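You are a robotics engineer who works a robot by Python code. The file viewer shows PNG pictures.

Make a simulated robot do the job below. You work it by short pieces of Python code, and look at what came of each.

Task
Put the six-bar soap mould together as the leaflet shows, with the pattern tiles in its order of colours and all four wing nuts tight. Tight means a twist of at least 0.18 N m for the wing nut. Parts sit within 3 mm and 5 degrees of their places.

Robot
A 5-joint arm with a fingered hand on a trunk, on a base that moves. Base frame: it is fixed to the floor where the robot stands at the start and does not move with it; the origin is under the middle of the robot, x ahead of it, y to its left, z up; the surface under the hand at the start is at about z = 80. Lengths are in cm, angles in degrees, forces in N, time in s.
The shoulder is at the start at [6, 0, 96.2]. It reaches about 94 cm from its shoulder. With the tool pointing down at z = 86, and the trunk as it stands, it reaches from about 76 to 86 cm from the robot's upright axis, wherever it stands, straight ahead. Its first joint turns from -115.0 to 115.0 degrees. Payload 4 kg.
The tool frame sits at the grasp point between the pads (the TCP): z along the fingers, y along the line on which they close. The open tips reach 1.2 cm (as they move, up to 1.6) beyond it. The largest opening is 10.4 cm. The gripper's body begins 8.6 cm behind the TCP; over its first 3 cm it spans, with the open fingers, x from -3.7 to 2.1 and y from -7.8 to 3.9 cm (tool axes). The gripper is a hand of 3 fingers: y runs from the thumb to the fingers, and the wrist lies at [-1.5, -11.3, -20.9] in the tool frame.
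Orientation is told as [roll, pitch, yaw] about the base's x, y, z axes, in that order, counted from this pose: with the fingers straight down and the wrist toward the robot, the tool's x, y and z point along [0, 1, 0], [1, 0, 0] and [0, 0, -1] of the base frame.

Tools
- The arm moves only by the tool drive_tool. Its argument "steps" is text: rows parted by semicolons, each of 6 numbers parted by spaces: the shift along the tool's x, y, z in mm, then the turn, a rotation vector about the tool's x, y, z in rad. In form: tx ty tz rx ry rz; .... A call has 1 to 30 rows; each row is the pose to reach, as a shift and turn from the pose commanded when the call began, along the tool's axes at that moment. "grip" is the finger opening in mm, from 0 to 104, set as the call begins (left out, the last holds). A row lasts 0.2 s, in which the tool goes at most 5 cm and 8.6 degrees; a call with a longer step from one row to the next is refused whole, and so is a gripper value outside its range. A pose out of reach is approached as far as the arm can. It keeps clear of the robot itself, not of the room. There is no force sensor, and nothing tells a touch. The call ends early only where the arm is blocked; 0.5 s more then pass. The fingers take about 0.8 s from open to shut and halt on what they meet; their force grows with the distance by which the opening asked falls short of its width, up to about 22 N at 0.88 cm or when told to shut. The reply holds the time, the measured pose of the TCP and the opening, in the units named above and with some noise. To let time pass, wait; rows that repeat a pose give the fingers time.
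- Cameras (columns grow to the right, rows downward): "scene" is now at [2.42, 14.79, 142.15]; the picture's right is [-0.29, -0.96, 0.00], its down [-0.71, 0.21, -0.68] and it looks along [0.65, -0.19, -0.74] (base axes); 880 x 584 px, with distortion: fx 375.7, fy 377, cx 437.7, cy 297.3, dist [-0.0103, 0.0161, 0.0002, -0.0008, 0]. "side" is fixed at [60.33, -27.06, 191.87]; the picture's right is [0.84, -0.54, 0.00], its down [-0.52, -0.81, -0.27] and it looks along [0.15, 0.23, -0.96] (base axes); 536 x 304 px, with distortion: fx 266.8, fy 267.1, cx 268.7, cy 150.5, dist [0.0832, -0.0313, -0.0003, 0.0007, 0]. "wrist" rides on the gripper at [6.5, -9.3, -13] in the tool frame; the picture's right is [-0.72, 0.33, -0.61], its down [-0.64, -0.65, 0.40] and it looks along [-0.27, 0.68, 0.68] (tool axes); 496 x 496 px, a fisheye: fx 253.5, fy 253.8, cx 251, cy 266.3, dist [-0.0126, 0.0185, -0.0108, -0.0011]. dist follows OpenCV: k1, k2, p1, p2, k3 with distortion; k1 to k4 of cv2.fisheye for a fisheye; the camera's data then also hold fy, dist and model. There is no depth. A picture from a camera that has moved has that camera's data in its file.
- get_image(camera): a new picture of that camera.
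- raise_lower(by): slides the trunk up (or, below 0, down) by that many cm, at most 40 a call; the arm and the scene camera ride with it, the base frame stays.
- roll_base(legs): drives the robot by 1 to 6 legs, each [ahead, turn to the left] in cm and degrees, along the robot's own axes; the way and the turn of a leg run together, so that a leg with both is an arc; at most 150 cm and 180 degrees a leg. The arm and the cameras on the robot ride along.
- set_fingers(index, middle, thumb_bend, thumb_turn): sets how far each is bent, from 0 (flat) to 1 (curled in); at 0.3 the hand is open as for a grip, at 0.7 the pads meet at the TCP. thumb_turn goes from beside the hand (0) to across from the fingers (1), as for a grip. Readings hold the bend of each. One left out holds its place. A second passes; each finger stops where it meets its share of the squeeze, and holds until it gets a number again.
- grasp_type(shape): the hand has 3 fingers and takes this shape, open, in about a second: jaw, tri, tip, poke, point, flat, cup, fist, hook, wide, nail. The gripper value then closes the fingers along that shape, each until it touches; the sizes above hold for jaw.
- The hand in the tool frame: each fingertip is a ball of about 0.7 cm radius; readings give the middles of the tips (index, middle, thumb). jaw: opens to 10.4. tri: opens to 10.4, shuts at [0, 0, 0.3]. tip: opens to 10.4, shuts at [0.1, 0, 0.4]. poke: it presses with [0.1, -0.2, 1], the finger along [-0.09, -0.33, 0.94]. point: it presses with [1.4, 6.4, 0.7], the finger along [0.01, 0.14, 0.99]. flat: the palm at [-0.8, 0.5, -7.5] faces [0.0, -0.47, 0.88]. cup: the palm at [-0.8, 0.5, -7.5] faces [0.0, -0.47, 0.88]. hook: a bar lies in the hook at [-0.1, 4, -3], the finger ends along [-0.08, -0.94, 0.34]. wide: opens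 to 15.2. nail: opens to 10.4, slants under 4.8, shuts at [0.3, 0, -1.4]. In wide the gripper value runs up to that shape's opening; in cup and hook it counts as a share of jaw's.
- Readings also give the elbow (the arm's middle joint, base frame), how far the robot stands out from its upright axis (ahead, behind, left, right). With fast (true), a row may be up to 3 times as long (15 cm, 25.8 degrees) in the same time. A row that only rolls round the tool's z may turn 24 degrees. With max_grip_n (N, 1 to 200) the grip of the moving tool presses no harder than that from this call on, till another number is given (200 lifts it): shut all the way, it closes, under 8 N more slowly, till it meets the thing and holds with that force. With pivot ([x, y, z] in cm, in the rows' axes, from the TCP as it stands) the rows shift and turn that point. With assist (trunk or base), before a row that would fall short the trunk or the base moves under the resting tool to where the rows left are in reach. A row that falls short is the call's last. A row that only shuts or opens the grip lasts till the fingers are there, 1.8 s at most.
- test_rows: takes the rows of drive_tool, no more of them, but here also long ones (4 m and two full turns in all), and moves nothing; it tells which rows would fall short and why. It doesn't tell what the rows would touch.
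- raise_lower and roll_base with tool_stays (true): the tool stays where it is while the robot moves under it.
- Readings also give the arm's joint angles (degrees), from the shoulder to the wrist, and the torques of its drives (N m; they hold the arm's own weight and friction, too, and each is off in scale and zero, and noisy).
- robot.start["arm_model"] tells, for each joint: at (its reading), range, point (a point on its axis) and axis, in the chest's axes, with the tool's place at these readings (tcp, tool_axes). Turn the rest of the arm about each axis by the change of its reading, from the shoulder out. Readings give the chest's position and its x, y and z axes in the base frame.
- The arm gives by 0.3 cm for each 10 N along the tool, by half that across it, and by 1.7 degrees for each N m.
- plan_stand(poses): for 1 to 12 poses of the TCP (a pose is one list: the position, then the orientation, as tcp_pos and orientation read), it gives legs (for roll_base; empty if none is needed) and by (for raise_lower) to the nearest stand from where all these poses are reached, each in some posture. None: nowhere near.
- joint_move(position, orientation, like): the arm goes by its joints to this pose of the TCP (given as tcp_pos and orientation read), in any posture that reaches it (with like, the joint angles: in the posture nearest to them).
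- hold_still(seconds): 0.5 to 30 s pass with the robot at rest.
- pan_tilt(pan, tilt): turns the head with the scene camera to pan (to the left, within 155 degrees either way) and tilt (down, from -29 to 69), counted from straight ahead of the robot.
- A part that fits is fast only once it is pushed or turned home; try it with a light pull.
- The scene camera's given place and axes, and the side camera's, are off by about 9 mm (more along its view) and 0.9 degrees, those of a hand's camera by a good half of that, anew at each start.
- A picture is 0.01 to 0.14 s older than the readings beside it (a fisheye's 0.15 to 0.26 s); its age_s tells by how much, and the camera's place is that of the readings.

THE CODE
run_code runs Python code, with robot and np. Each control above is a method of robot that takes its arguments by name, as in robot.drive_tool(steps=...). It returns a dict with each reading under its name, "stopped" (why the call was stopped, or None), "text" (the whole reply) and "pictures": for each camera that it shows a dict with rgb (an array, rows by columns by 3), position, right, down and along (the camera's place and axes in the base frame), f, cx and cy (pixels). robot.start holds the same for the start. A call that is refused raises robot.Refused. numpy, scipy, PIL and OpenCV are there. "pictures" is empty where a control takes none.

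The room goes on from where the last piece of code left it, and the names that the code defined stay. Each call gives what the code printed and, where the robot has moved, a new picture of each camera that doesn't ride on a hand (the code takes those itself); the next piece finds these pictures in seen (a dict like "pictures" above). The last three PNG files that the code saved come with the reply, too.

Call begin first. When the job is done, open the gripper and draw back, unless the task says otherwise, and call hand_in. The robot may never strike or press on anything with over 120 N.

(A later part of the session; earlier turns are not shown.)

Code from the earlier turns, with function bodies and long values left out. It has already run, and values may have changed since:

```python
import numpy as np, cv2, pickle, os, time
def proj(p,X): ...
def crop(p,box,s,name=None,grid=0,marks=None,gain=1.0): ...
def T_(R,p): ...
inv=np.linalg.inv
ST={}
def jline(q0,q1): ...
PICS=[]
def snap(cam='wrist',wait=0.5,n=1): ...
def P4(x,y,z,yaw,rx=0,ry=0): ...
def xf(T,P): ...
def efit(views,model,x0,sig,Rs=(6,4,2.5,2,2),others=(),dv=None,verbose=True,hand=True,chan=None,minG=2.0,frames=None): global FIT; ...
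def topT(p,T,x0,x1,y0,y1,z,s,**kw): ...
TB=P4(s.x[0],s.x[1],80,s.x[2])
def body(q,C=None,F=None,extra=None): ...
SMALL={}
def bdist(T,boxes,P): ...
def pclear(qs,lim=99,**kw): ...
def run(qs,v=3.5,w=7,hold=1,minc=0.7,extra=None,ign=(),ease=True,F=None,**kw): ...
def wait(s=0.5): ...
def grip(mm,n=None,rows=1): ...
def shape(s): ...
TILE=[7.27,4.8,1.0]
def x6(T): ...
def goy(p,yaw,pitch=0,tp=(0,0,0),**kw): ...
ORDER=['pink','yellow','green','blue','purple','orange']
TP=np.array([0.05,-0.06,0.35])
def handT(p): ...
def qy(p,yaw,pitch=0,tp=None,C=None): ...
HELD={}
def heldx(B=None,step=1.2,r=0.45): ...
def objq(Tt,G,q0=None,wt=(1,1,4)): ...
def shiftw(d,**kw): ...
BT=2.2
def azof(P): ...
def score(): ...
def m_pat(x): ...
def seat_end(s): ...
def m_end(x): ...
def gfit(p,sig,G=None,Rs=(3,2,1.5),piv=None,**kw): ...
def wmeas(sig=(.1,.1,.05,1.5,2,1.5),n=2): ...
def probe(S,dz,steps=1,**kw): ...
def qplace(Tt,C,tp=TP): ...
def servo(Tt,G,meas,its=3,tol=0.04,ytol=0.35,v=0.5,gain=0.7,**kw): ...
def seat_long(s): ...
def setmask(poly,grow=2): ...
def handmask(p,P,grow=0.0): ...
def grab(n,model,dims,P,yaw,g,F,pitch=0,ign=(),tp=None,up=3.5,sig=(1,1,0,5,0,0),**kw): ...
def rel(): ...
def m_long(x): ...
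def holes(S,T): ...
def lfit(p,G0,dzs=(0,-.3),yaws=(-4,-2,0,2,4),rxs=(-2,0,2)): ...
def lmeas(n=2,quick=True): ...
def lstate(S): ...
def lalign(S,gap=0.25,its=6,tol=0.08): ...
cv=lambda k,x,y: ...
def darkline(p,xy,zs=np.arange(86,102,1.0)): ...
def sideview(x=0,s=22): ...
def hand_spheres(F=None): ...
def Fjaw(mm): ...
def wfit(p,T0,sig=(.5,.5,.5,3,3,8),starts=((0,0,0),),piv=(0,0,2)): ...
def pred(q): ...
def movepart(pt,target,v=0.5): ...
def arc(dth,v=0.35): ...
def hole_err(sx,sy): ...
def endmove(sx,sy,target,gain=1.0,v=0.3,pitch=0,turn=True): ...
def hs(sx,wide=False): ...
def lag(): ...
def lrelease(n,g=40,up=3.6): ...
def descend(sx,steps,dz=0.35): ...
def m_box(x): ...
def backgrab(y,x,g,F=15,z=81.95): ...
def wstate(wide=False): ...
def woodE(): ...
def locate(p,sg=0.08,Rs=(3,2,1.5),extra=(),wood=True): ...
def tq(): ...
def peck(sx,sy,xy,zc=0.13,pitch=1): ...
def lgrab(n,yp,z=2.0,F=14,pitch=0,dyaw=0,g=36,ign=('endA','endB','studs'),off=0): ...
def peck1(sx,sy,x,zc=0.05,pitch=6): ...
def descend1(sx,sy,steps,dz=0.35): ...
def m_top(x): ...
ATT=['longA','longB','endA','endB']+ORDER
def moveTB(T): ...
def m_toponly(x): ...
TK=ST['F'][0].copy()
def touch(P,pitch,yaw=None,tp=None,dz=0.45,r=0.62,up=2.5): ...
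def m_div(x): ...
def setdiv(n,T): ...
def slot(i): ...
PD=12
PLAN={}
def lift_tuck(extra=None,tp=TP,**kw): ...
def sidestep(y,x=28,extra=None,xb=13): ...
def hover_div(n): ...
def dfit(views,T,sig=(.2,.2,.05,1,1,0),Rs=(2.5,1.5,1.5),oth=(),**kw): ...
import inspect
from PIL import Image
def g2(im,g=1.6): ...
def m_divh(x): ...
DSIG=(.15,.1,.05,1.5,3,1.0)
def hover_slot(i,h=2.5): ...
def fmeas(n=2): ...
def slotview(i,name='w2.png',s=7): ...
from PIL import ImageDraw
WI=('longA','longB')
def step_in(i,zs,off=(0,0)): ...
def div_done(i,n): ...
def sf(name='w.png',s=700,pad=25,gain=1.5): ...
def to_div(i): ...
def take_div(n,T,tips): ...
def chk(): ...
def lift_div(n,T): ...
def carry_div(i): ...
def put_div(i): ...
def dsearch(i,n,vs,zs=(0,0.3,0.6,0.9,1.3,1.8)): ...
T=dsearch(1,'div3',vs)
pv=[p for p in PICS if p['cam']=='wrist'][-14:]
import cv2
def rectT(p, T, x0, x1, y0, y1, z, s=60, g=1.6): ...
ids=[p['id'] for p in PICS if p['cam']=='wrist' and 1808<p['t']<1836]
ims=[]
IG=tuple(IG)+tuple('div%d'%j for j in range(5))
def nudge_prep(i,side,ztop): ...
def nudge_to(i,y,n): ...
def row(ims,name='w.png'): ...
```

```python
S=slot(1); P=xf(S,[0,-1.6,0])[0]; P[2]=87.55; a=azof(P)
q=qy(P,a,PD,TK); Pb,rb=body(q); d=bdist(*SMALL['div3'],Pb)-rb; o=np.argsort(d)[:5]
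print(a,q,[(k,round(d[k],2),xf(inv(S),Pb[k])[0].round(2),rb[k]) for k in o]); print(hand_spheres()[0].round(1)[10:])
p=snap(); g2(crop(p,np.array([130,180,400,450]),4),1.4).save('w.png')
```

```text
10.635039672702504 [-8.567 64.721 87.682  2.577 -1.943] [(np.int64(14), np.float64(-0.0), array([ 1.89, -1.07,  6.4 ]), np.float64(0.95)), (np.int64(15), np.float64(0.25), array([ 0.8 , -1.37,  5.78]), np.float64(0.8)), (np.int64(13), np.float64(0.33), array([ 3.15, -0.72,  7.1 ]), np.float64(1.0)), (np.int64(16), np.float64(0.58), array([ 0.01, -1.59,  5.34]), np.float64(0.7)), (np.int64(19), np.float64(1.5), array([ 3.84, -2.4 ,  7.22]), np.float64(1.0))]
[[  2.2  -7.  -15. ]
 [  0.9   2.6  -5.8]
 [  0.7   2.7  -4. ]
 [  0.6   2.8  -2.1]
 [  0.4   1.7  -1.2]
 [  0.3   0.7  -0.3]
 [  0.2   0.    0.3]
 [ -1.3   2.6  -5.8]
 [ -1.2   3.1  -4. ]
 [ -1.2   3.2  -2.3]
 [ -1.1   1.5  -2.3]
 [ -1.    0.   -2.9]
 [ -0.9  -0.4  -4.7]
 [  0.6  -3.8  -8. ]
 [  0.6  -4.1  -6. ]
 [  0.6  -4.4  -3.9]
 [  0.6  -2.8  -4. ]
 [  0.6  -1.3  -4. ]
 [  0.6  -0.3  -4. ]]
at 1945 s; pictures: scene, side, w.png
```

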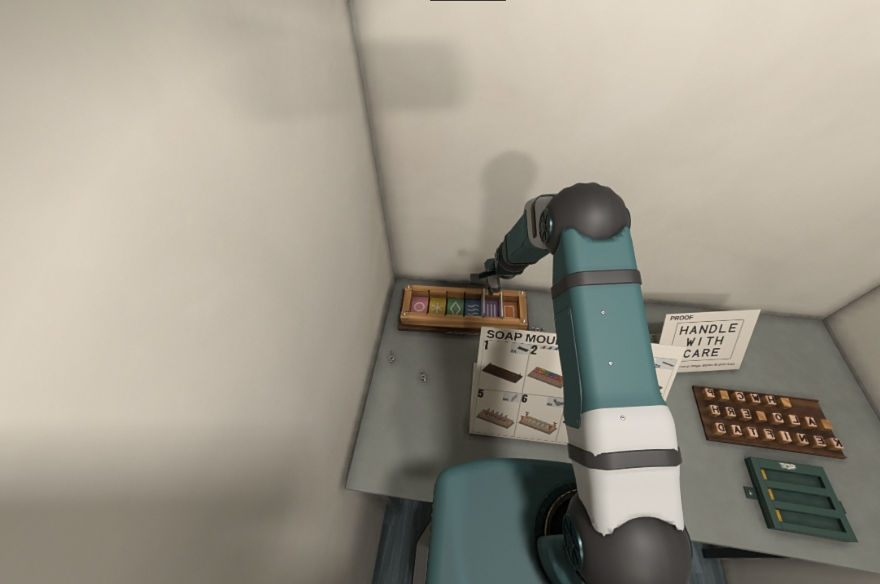

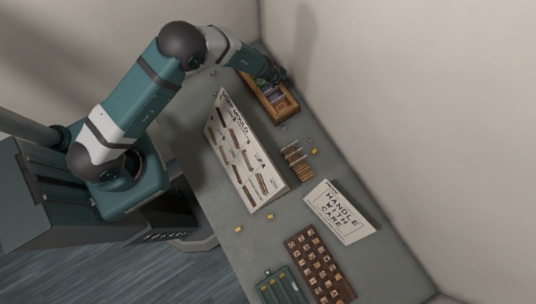

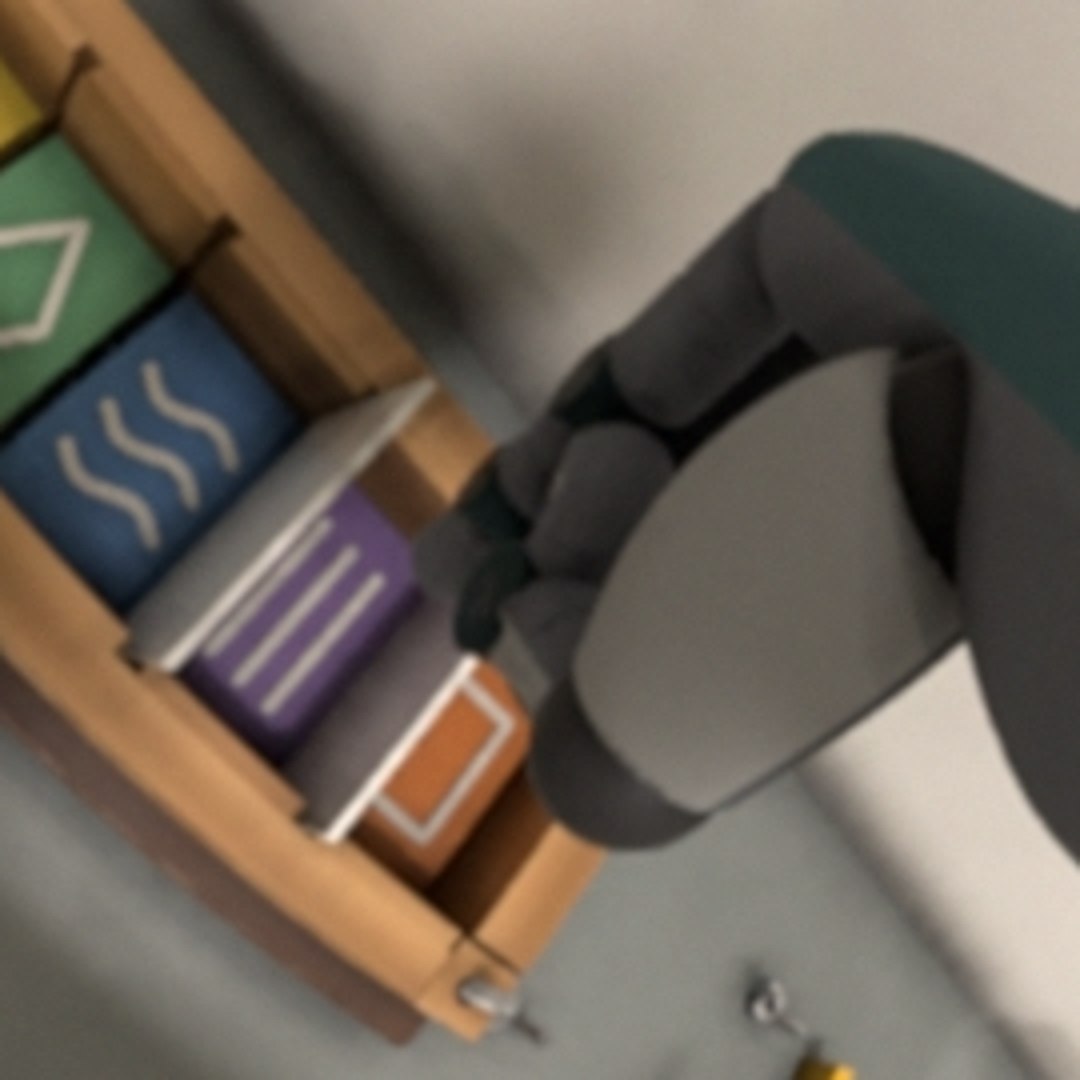

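```python
def nudge_prep(i,side,ztop,a=None):
    S=slot(i); P=xf(S,[0,-side*1.6,0])[0]; P[2]=ztop-0.4
    a=x6(S)[3]-2*side if a is None else a
    goy(P+[0,0,4],a,PD,TK,v=2); goy(P,a,PD,TK,v=1)
    r=locate(snap(n=2)); t=xf(inv(S)@handT(r),ST['F'][0])[0]; print('tip in slot frame',t.round(2)); return t
t=nudge_prep(1,+1,88.0)
ims=[nudge_to(1,y,'div3') for y in (-1.05,-0.8,-0.62)]; row(ims)
```

```text
tip in slot frame [ 0.05 -1.65  5.37]
tip [ 0.04 -0.98  5.43] lag [0.   0.01 0.03] camcorr [0.014 0.018 0.01 ]
tip [ 0.14 -0.86  5.41] lag [ 0.07 -0.04  0.01] camcorr [ 0.057 -0.021  0.014]
tip [ 0.03 -0.66  5.4 ] lag [-0.03 -0.13  0.06] camcorr [ 0.03  -0.066  0.049]
at 1954 s; pictures: scene, side, w.png
```

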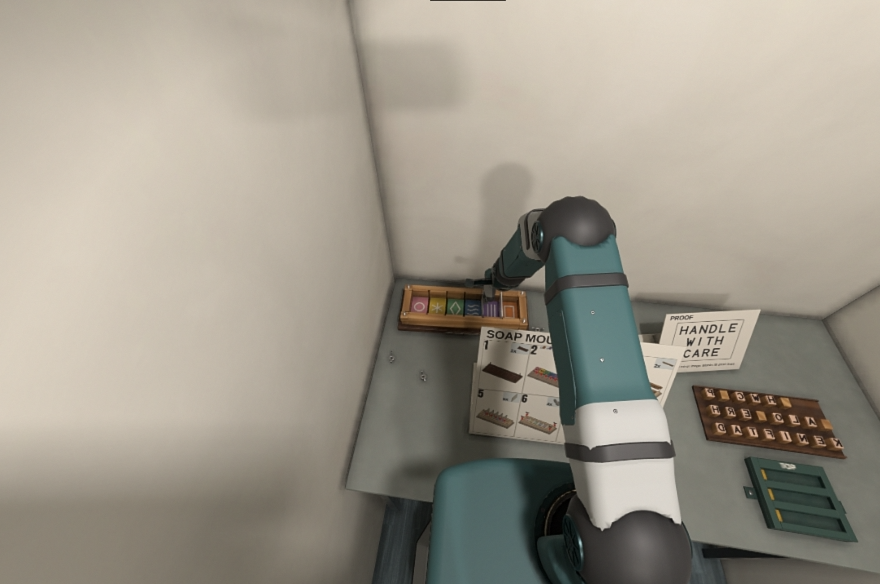

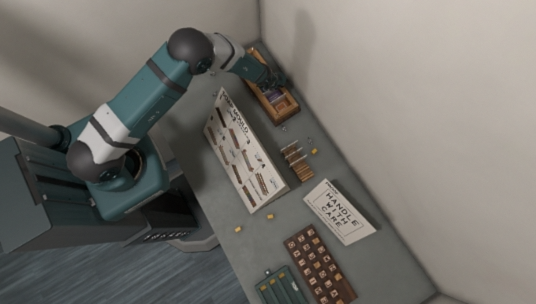

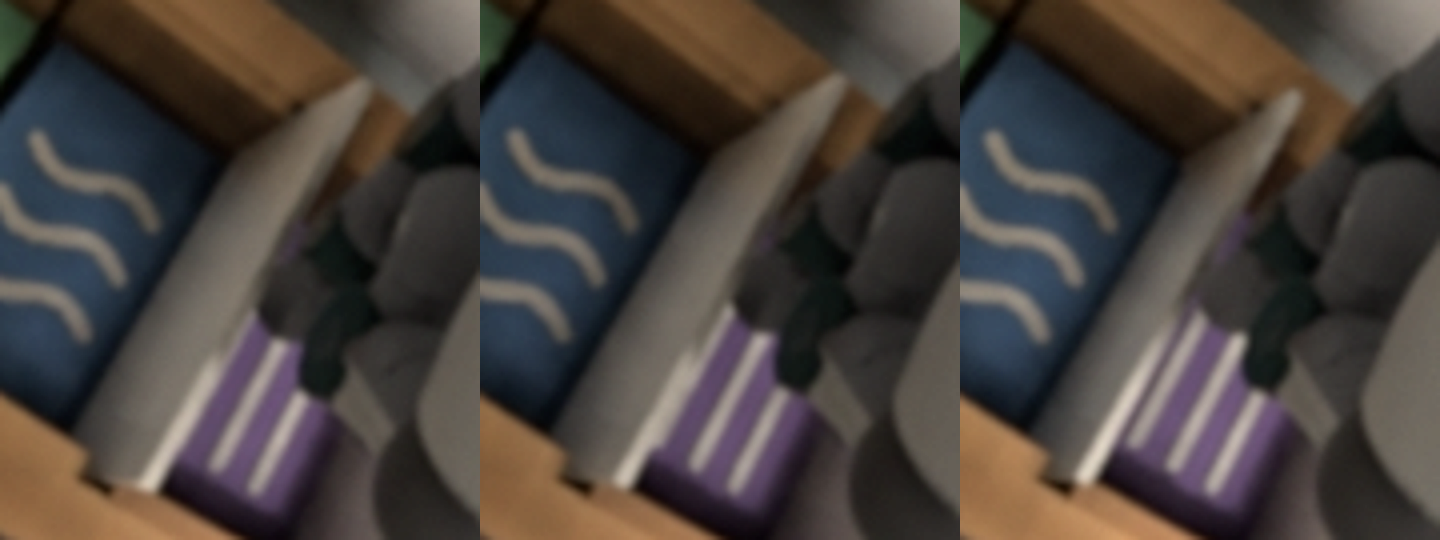

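```python
SMALL['div3']=(slot(1),SMALL['div3'][1])
shiftw([0,-0.7,0],v=0.4,ign=IG); v0=locate(snap(n=2)); shiftw([0,0,3],v=1,ign=IG); v1=locate(snap(n=2)); shiftw([0,-3,0],v=1.5); v2=locate(snap(n=2))
T=dsearch(1,'div3',[v0,v1,v2],zs=(0,0.4,0.8)); sf()
for i in (1,0):
    P=xf(slot(i),[0,-0.03,5.05])[0]; print(i,touch(P,PD,yaw=azof(P)-3,dz=0.3))
```

```text
0 [ 0.11 -0.1  -0.12 -0.25 -1.09 -0.23] 112
0.4 [ 0.12 -0.1  -0.1  -0.13 -1.11 -0.76] 110
0.8 [-0.08 -0.08  1.47 -0.48 -2.2   0.19] 72
fit [91.06  21.185 87.133  1.279 -1.292  0.246  8.3    0.31   5.05 ] sd [0.02 0.01 0.03 0.12 0.85 0.54] n [43, 46, 48] med 0.14
1 [[87.33, 87.38, -0.69], [87.43, 87.17, 1.36], [87.47, 86.95, 3.59]]
0 [[87.3, 87.38, 1.13], [87.26, 87.17, 2.87], [87.2, 86.95, 6.56]]
at 1978 s; pictures: scene, side, w.png
```

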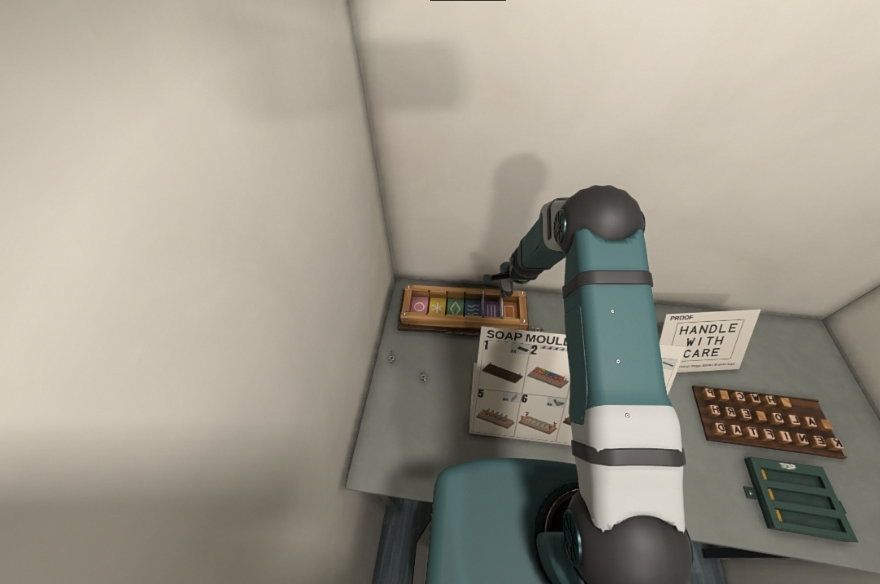

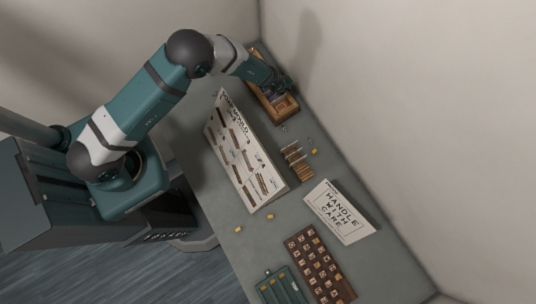

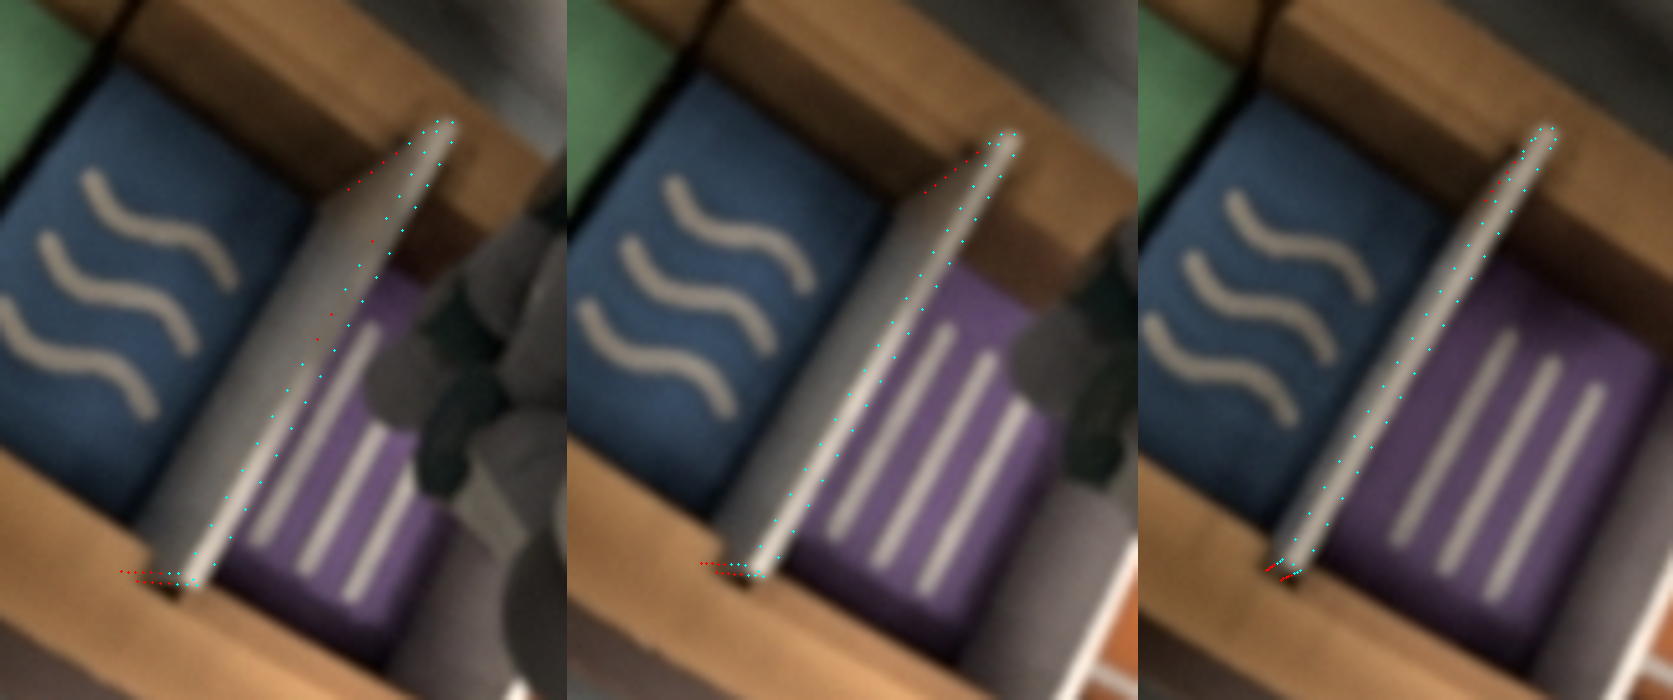

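```python
shiftw([0,0,4],v=1.5); grip(104,rows=2); shape('tip'); grip(98,rows=2)
def slot(i): return TB@P4(0.0,5.3*(i-2)-0.02,BT,0)
def take_div(n,T,tips):
    oth=[v for k,v in SMALL.items() if k.startswith('div') and k!=n]
    m=(tips[0]+tips[2])/2
    assert abs(m[1])<0.3 and abs(m[0]-0.2)<0.4
    shiftw([(0.17-m[0])*0.8,-m[1]*0.6,3.4-m[2]],ign=(n,),v=0.4)
    p=snap(n=2); T=dfit([p],T,sig=(.2,.2,.05,1,1,0),oth=oth); tips=xf(inv(T)@handT(p),ST['F']); print('tips',tips[[0,2]].round(2).ravel())
    m=(tips[0]+tips[2])/2
    if abs(m[1])>0.13:
        shiftw([0,-m[1]*0.7,0],ign=(n,),v=0.4); p=snap(n=2); T=dfit([p],T,sig=(.2,.2,.05,1,1,0),oth=oth); tips=xf(inv(T)@handT(p),ST['F']); print('tips',tips[[0,2]].round(2).ravel())
    assert abs(tips[0,1])<0.22 and abs(tips[2,1])<0.22
    grip(0,3); wait(0.8); grip(0,6); wait(0.8); print(ST['F'].ravel(),ST['r']['finger_gap']); chk()
    lift_div(n,T)
n,T,tips=to_div(2)
```

```text
base [  1.9 -22.6  50.6]
base [ 27.9 -22.6   0. ]
fit [ 83.414 -11.567  85.813  -1.49    0.286   0.      8.3     0.31    5.05 ] sd [0.01 0.01 0.04 0.14 0.46] n [61] med 0.15
[ 0.03 -0.03  0.03 -0.04  0.36  0.  ]
{'table': 2.15, 'leaf': 1.42, 'rack': 1.96, 'div1': 2.94, 'div2': 0.4, 'q1': 1.32}
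fit [ 83.322 -11.449  85.823  -1.348   0.016   0.      8.3     0.31    5.05 ] sd [0.02 0.02 0.04 0.22 0.45] n [56] med 0.23
tips [[ 5.86 -0.12  3.13]
 [ 0.96 -1.51  9.22]
 [-5.23 -0.06  5.62]]
at 2010 s; pictures: scene, side, w.png
```

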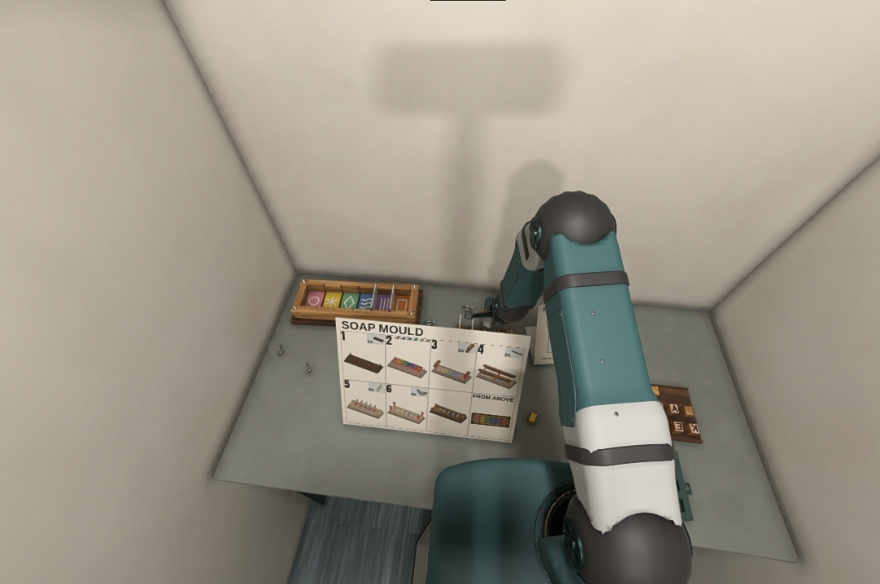

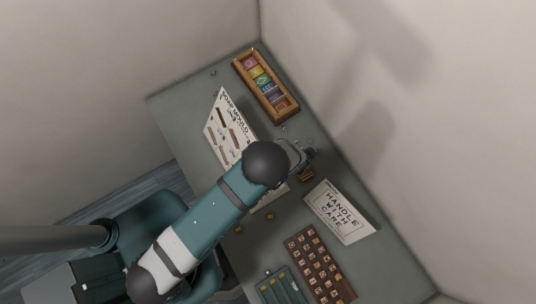

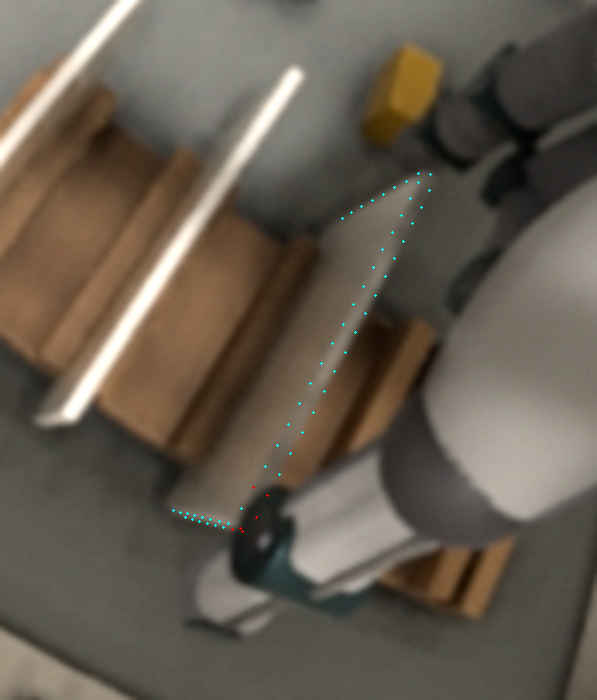

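```python
take_div(n,T,tips)
carry_div(2)
```

```text
fit [ 83.279 -11.508  85.848  -1.221   0.317   0.      8.3     0.31    5.05 ] sd [0.02 0.02 0.04 0.22 0.48] n [48] med 0.16
tips [ 5.72 -0.05  2.14 -5.36  0.05  4.63]
[ 0.02  4.86  0.4  -0.77 -0.22 -5.85  0.   -5.01  0.33] 8.38
centre [ 0.16 -0.    3.32]
fit [-0.054 -0.048 -0.014  0.626  0.338 -0.441] sd [0.05 0.03 0.08 0.3  0.15 0.92] n [57] med 0.11
base [  1.6   9.3 -50.7]
base [28.1 10.4 -0. ]
in hand [-0.18  0.06 -0.1  -0.1  -0.4   3.  ]
resid [1.033 0.218 0.028] {'longA': 0.03, 'longB': 2.21}
rel [ 0.22 -0.02  5.93 -0.19  1.18  0.17] cam corr [[-0.021  0.014 -0.003  0.063 -0.088  0.042]] score 218
  err [ 0.1   0.01  0.16 -0.18  1.15  0.15]
  err [0.1  0.   0.06 0.3  0.99 0.11]
  err [0.   0.02 0.05 0.27 1.   0.12]
in hand [-0.16  0.07 -0.03  0.73 -0.45  1.21]
at 2048 s; pictures: scene, side, w.png, w2.png
```

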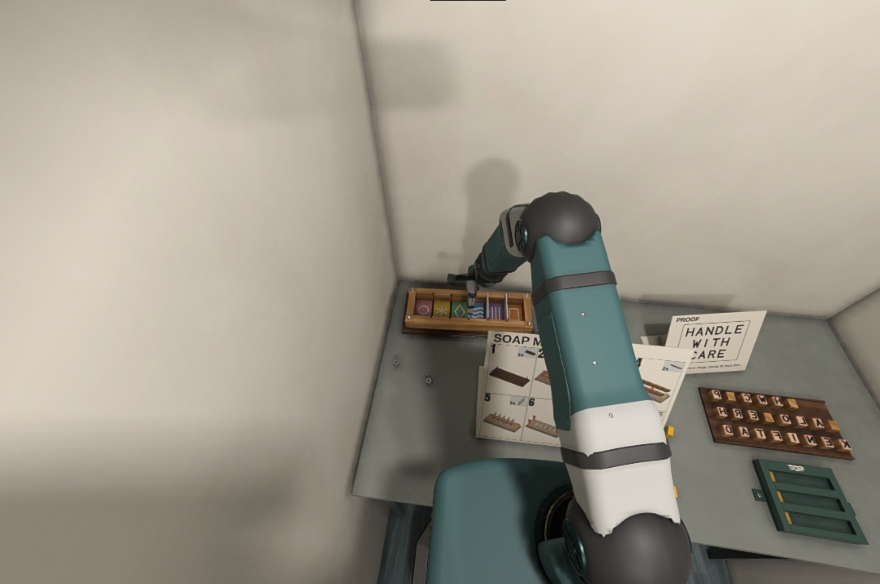

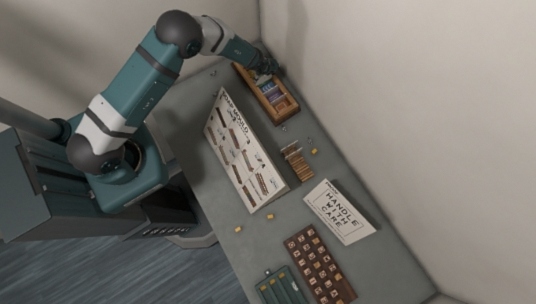

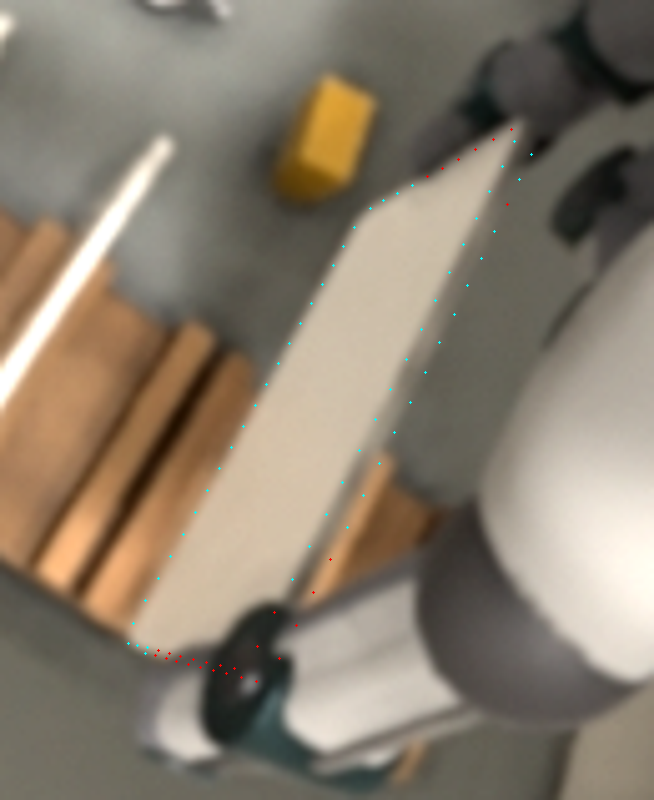

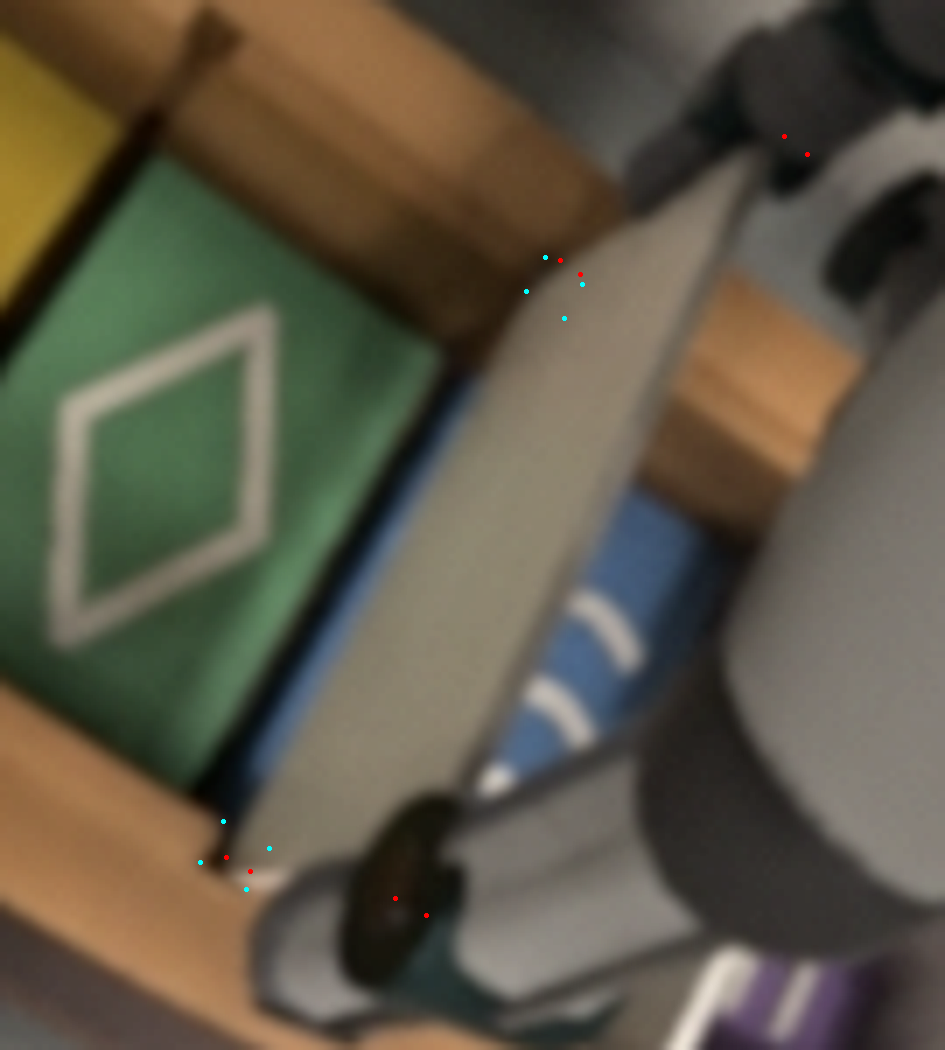

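```python
print(ST['F'].ravel(),ST['r']['finger_gap'])
for p in PICS[-8:]: print(p['id'],p['t'],p['F'].ravel())
ex=heldx(); shiftw([0,0,1.5],v=0.5,extra=ex,ign=WI)
p=snap(n=4); print(ST['F'].ravel())
G0=HELD['G0']
def gsearch(p,G0):
    best=None
    for dx in (0,-0.3):
        for pt in (0,3,6):
            Pv=T_(np.eye(3),HELD['piv']); Gi=G0@Pv@P4(dx,0,0,0,0,pt)@inv(Pv)
            G=gfit(p,np.array([.3,.15,.3,2,3,4]),G=Gi,Rs=(3,2,1.5),verbose=False); s=score(); print(dx,pt,x6(inv(G0)@G).round(2),round(s,1))
            if best is None or s>best[0]: best=(s,G)
    return gfit(p,np.array([.3,.15,.3,2,3,4]),G=best[1],Rs=(1.5,1.5))
G=gsearch(p,G0); print(x6(inv(G0)@G).round(2)); sf(s=1000,gain=1.8)
```

```text
[ 0.    4.61  0.41 -0.77 -0.22 -5.85 -0.02 -4.92  0.36] 8.54
470 2012.1 [-0.01  5.62  0.34 -0.87 -0.44 -4.72  0.05 -5.74  0.22]
471 2015.8 [ 0.02  4.86  0.4  -0.77 -0.22 -5.85  0.   -5.01  0.33]
472 2019.9 [ 0.02  4.86  0.4  -0.77 -0.22 -5.85  0.   -4.92  0.3 ]
473 2039.0 [ 0.01  4.64  0.44 -0.77 -0.22 -5.85 -0.05 -4.91  0.35]
474 2044.6 [-0.05  4.64  0.36 -0.77 -0.22 -5.85  0.07 -4.88  0.47]
475 2046.4 [ 0.    4.61  0.41 -0.77 -0.22 -5.85 -0.02 -4.92  0.36]
476 2047.4 [ 0.    4.61  0.41 -0.77 -0.22 -5.85 -0.02 -4.92  0.36]
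477 2048.4 [ 0.    4.61  0.41 -0.77 -0.22 -5.85 -0.02 -4.92  0.36]
[ 0.    4.61  0.41 -0.77 -0.22 -5.85  0.11 -4.94  0.35]
0 0 [-0.18 -0.   -0.39 -0.42  0.05  4.  ] 40.0
0 3 [-0.2   0.02 -0.33 -0.59 -0.01  4.64] 39.1
0 6 [-0.2   0.02 -0.32 -0.68 -0.05  4.87] 39.8
-0.3 0 [-0.37  0.13  0.09  0.01  2.33  2.53] 32.1
-0.3 3 [-0.37  0.06 -0.14  0.16 -0.24  2.39] 37.7
-0.3 6 [-0.4   0.08 -0.08 -0.06 -0.28  3.25] 37.5
fit [ 0.017 -0.019 -0.054  0.049  0.068  0.016] sd [0.05 0.06 0.16 0.47 0.24 1.42] n [54] med 0.16
[-0.17 -0.02 -0.44 -0.37  0.12  4.02]
at 2050 s; pictures: scene, side, w.png
```

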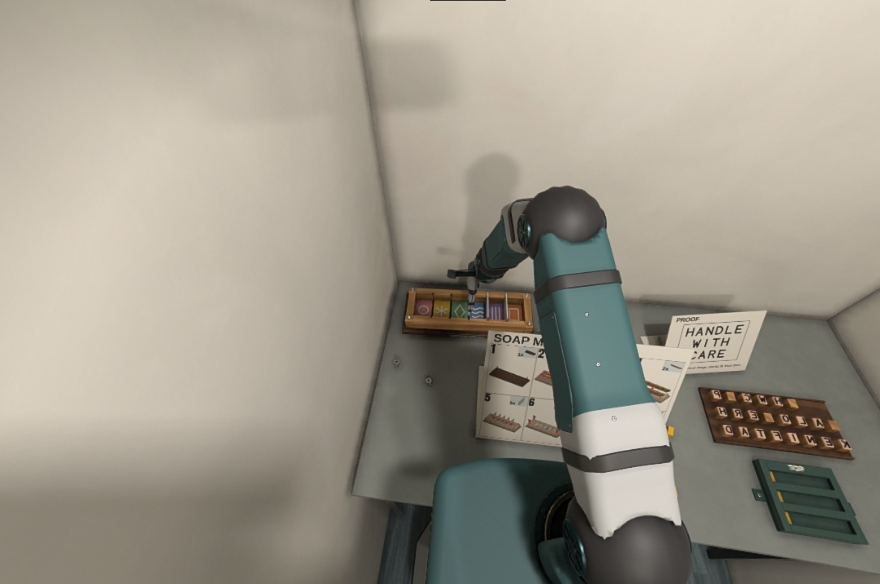

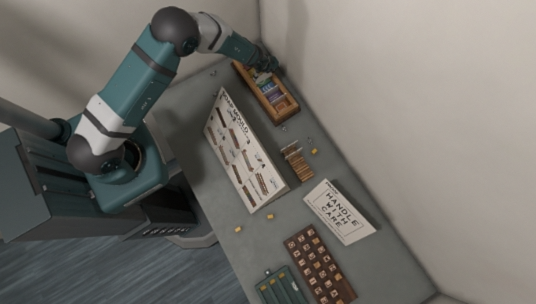

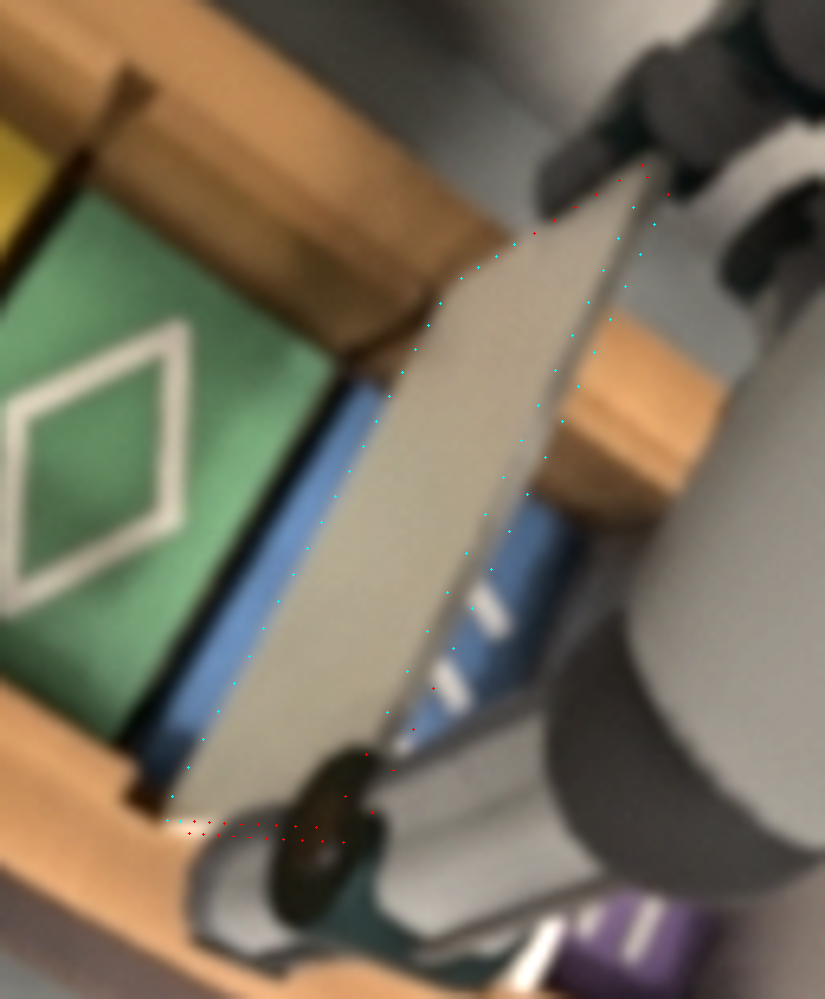

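```python
HELD['G']=G; HELD['G0']=G; HELD['piv']=xf(inv(G),TP)[0]; ex=heldx()
def align_div(i):
    ex=heldx(); G=HELD['G']
    q,e=objq(slot(i)@P4(0,0,3.5+1.2,0),G); print(e,pclear([q],3)); run(jline(ST['qc'],q),v=0.8,w=3,extra=ex,ign=WI)
    p=snap(n=3); Gm=gfit(p,np.array([.15,.1,.1,1.5,2,1.5]),verbose=False); print('in hand',x6(inv(G)@Gm).round(2)); HELD['G']=HELD['G0']=Gm
    e=servo(slot(i)@P4(0.03,0.02,3.5+0.45,0),None,fmeas,its=3,tol=0.07,extra=ex,ign=WI)
    Gm=gfit(HELD['raw'],np.array(DSIG),verbose=False); print('in hand',x6(inv(HELD['G'])@Gm).round(2),ST['F'].ravel())
    slotview(i)
align_div(2)
```

```text
[1.804 0.388 0.058] {}
in hand [ 0.   -0.   -0.01 -0.03  0.01 -0.04]
  err [0.11 0.01 0.84 0.08 1.87 0.36]
  err [-0.06  0.04 -0.05  0.08  1.87  0.37]
in hand [ 0.01  0.   -0.    0.07  0.02  0.15] [ 0.    4.61  0.41 -0.77 -0.22 -5.85  0.01 -4.86  0.44]
at 2054 s; pictures: scene, side, w2.png
```

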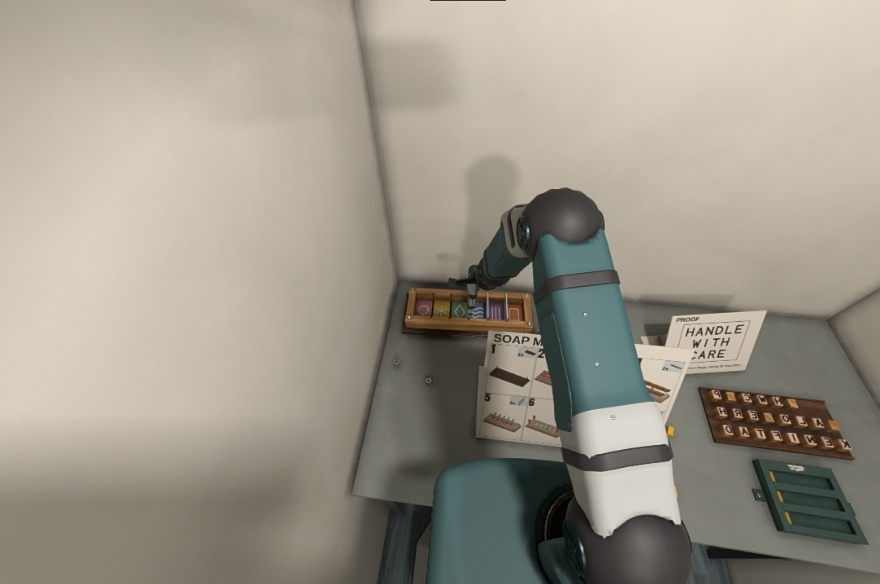

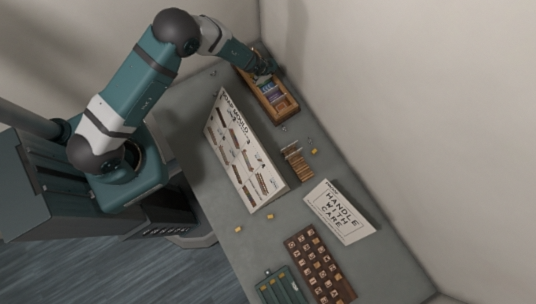

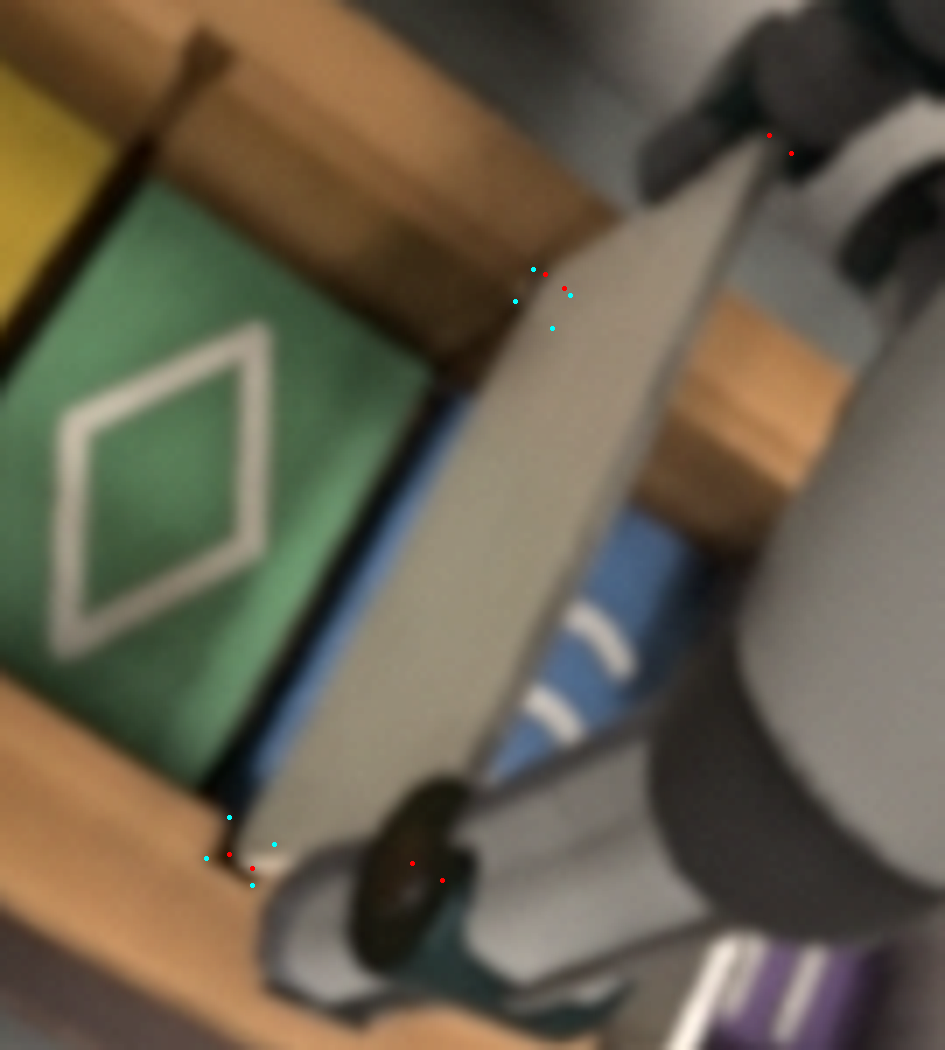

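```python
def div_done(i,n):
    B=HELD['B']; v0=HELD['last']; HELD.clear()
    SMALL[n]=(slot(i),B)
    shiftw([0,0,3.5],v=1,ign=WI+(n,)); v1=locate(snap(n=2))
    shiftw([0,-4,2],v=1.5,ign=WI+(n,)); v2=locate(snap(n=2))
    T=dsearch(i,n,[v0,v1,v2],zs=(0,0.4,0.8,1.3,1.8))
    print('divider in slot',x6(inv(slot(i))@T).round(2)); return T,(v0,v1,v2)
def put_div(i):
    n=HELD['n']; zi=xf(inv(HELD['G']),ST['F'][0])[0][2]; zl=max(4.3-zi,1.9); print('index at',zi,'stop',zl)
    step_in(i,[3.45,3.05,2.55,zl,None],off=(0.03,0.0))
    grip(98,rows=3); wait(0.8)
    p=snap(n=2); HELD['last']=locate(p)
    T,vs=div_done(i,n); sf(); SMALL[n]=(T,SMALL[n][1]); ATT.append(n)
put_div(2)
```

```text
index at 3.0666943858850972 stop 1.9
pos [-0.02  0.06  3.91  0.09  1.87  0.37] in-hand [ 0.02 -0.04 -0.    0.43 -0.17  0.14] lag [-0.06  0.08  0.06] tq -22.6 gap 8.53
pos [-0.02 -0.13  3.5   0.07  1.81  0.39] in-hand [ 0.   -0.01 -0.    0.14 -0.08  0.16] lag [-0.03 -0.02  0.03] tq -23.1 gap 8.52
pos [-0.01  0.09  3.11  0.08  1.79  0.35] in-hand [-0.06  0.   -0.   -0.43 -0.31  0.53] lag [-0.14  0.14  0.15] tq -22.1 gap 8.52
pos [0.11 0.05 2.48 0.07 1.81 0.38] in-hand [-0.01 -0.05 -0.01  0.29 -0.62  0.43] lag [-0.08 -0.06  0.12] tq -23.6 gap 8.52
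pos [0.02 0.07 1.93 0.07 1.83 0.36] in-hand [-0.18 -0.04 -0.01  0.19 -0.62  0.66] lag [0.15 0.13 0.01] tq -22.7 gap 8.52
0 [-0.07 -0.02 -0.1  -0.32 -0.02  0.81] 113
0.4 [-0.07 -0.02 -0.09 -0.32 -0.02  0.84] 112
0.8 [-0.02 -0.1   1.11 -0.24 -1.65  0.17] 81
1.3 [-0.01 -0.1   1.2  -0.23 -1.64  0.12] 81
1.8 [-0.01 -0.09  1.34 -0.13 -1.76 -0.02] 81
fit [90.813 26.414 87.148  1.294 -0.056  0.887  8.3    0.31   5.05 ] sd [0.02 0.01 0.03 0.11 0.77 0.47] n [43, 46, 47] med 0.16
divider in slot [-0.07 -0.02 -0.1  -0.33 -0.06  0.89]
at 2074 s; pictures: scene, side, w.png
```

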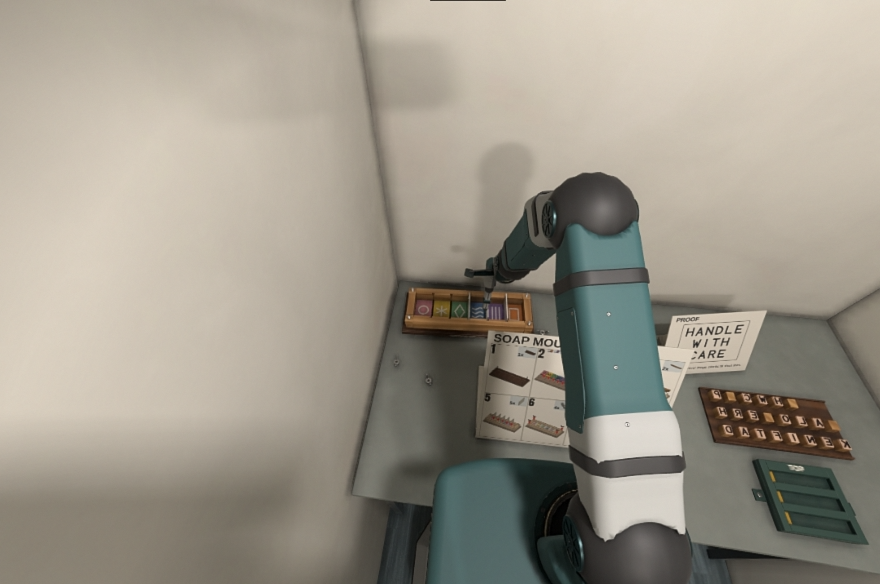

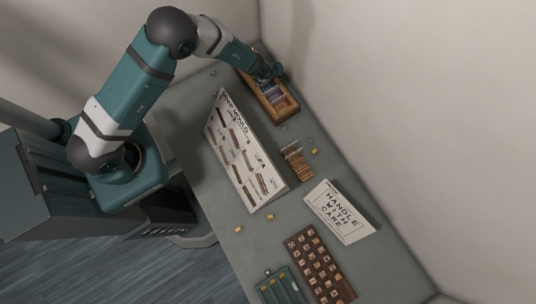

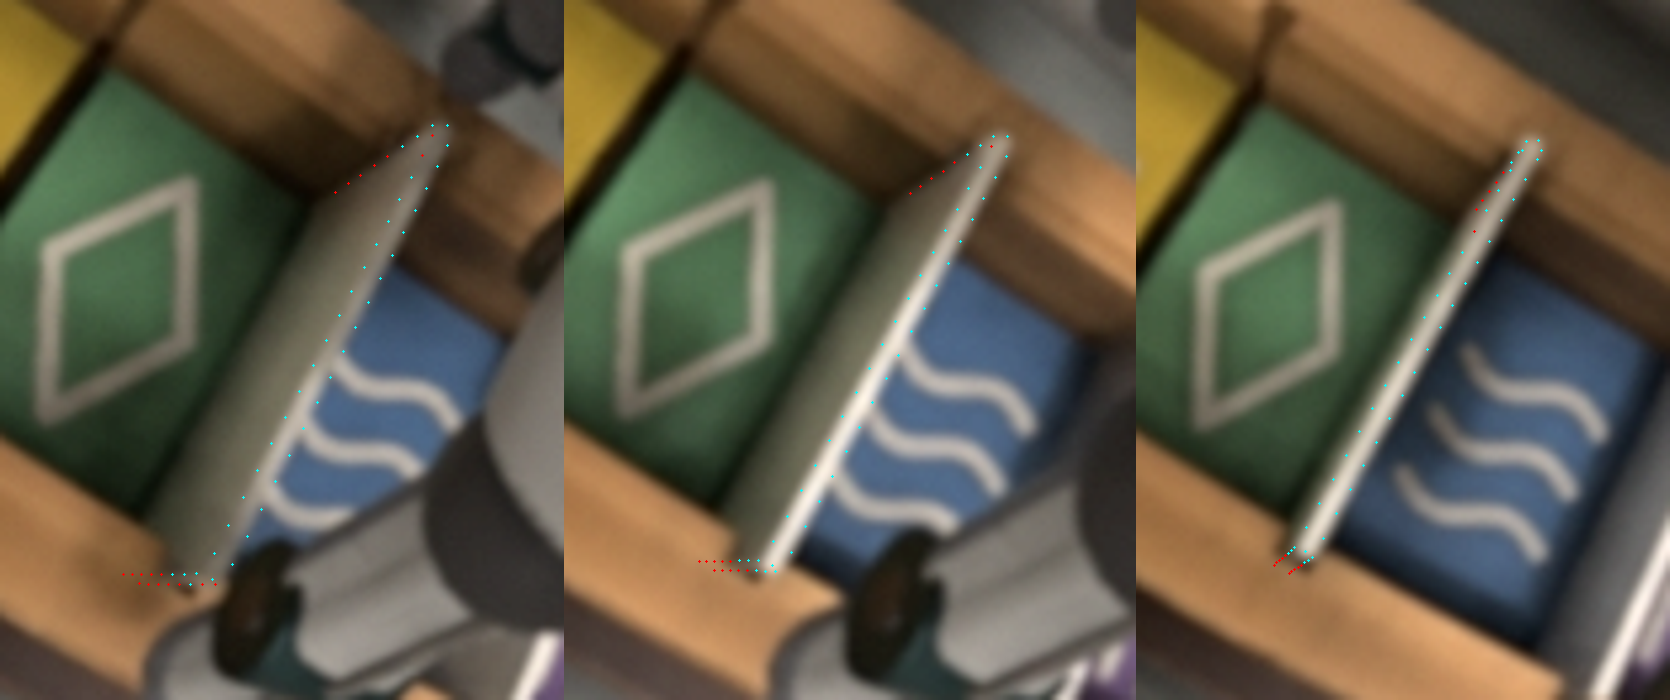

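```python
SMALL['div2']=(slot(2),SMALL['div2'][1])
def take_div(n,T,tips,zm=3.22):
    oth=[v for k,v in SMALL.items() if k.startswith('div') and k!=n]
    m=(tips[0]+tips[2])/2
    assert abs(m[1])<0.3 and abs(m[0]-0.2)<0.4
    shiftw([(0.15-m[0])*0.8,-m[1]*0.6,zm-m[2]],ign=(n,),v=0.4)
    p=snap(n=2); T=dfit([p],T,sig=(.2,.2,.05,1,1,0),oth=oth); tips=xf(inv(T)@handT(p),ST['F']); print('tips',tips[[0,2]].round(2).ravel())
    m=(tips[0]+tips[2])/2
    if abs(m[1])>0.13:
        shiftw([0,-m[1]*0.7,0],ign=(n,),v=0.4); p=snap(n=2); T=dfit([p],T,sig=(.2,.2,.05,1,1,0),oth=oth); tips=xf(inv(T)@handT(p),ST['F']); print('tips',tips[[0,2]].round(2).ravel())
    assert abs(tips[0,1])<0.22 and abs(tips[2,1])<0.22
    grip(0,3); wait(0.8); grip(0,6); wait(0.8); print(ST['F'].ravel(),ST['r']['finger_gap']); chk()
    lift_div(n,T)
def carry_div(i):
    ex=heldx(); lift_tuck(ex); chk(); sidestep(PLAN[i][2],extra=ex); chk(); print(ST['F'].ravel())
    p=snap(n=3); G2=gfit(p,np.array([.3,.15,.3,2,3,4]),Rs=(4,3,2,1.5),verbose=False); m=x6(inv(HELD['G'])@G2); print('in hand',m.round(2)); assert abs(m[4])<3 and np.abs(m[:3]).max()<0.7
    if abs(m[5])>2 or abs(m[0])>0.2: HELD['G']=HELD['G0']=gsearch(p,HELD['G'])
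    q,e=objq(slot(i)@P4(0,0,2.0,0),HELD['G']); print('resid',e,pclear([q],2.5))
    hover_slot(i); Th,G=fmeas(); print('rel',x6(inv(slot(i))@Th@G).round(2),'cam corr',FIT['dz'],'score %.0f'%score())
    assert np.abs(FIT['dz'][0,:3]).max()<0.3
    align_div(i)
n,T,tips=to_div(3)
```

```text
base [  1.9 -25.1  53.9]
base [ 27.2 -24.4   0. ]
fit [83.471 -7.847 85.831 -1.53   0.418  0.     8.3    0.31   5.05 ] sd [0.01 0.01 0.05 0.14 0.44] n [61] med 0.15
[-0.02  0.13  0.03 -0.05  0.78  0.  ]
{'table': 2.11, 'leaf': 1.19, 'rack': 1.74, 'div0': 2.82, 'div1': 0.32}
fit [83.378 -7.897 85.859 -1.077  0.513  0.     8.3    0.31   5.05 ] sd [0.02 0.02 0.04 0.21 0.48] n [49] med 0.21
tips [[ 5.85  0.07  3.29]
 [ 1.19 -1.51  9.27]
 [-4.95  0.14  5.71]]
at 2119 s; pictures: scene, side, w.png
```

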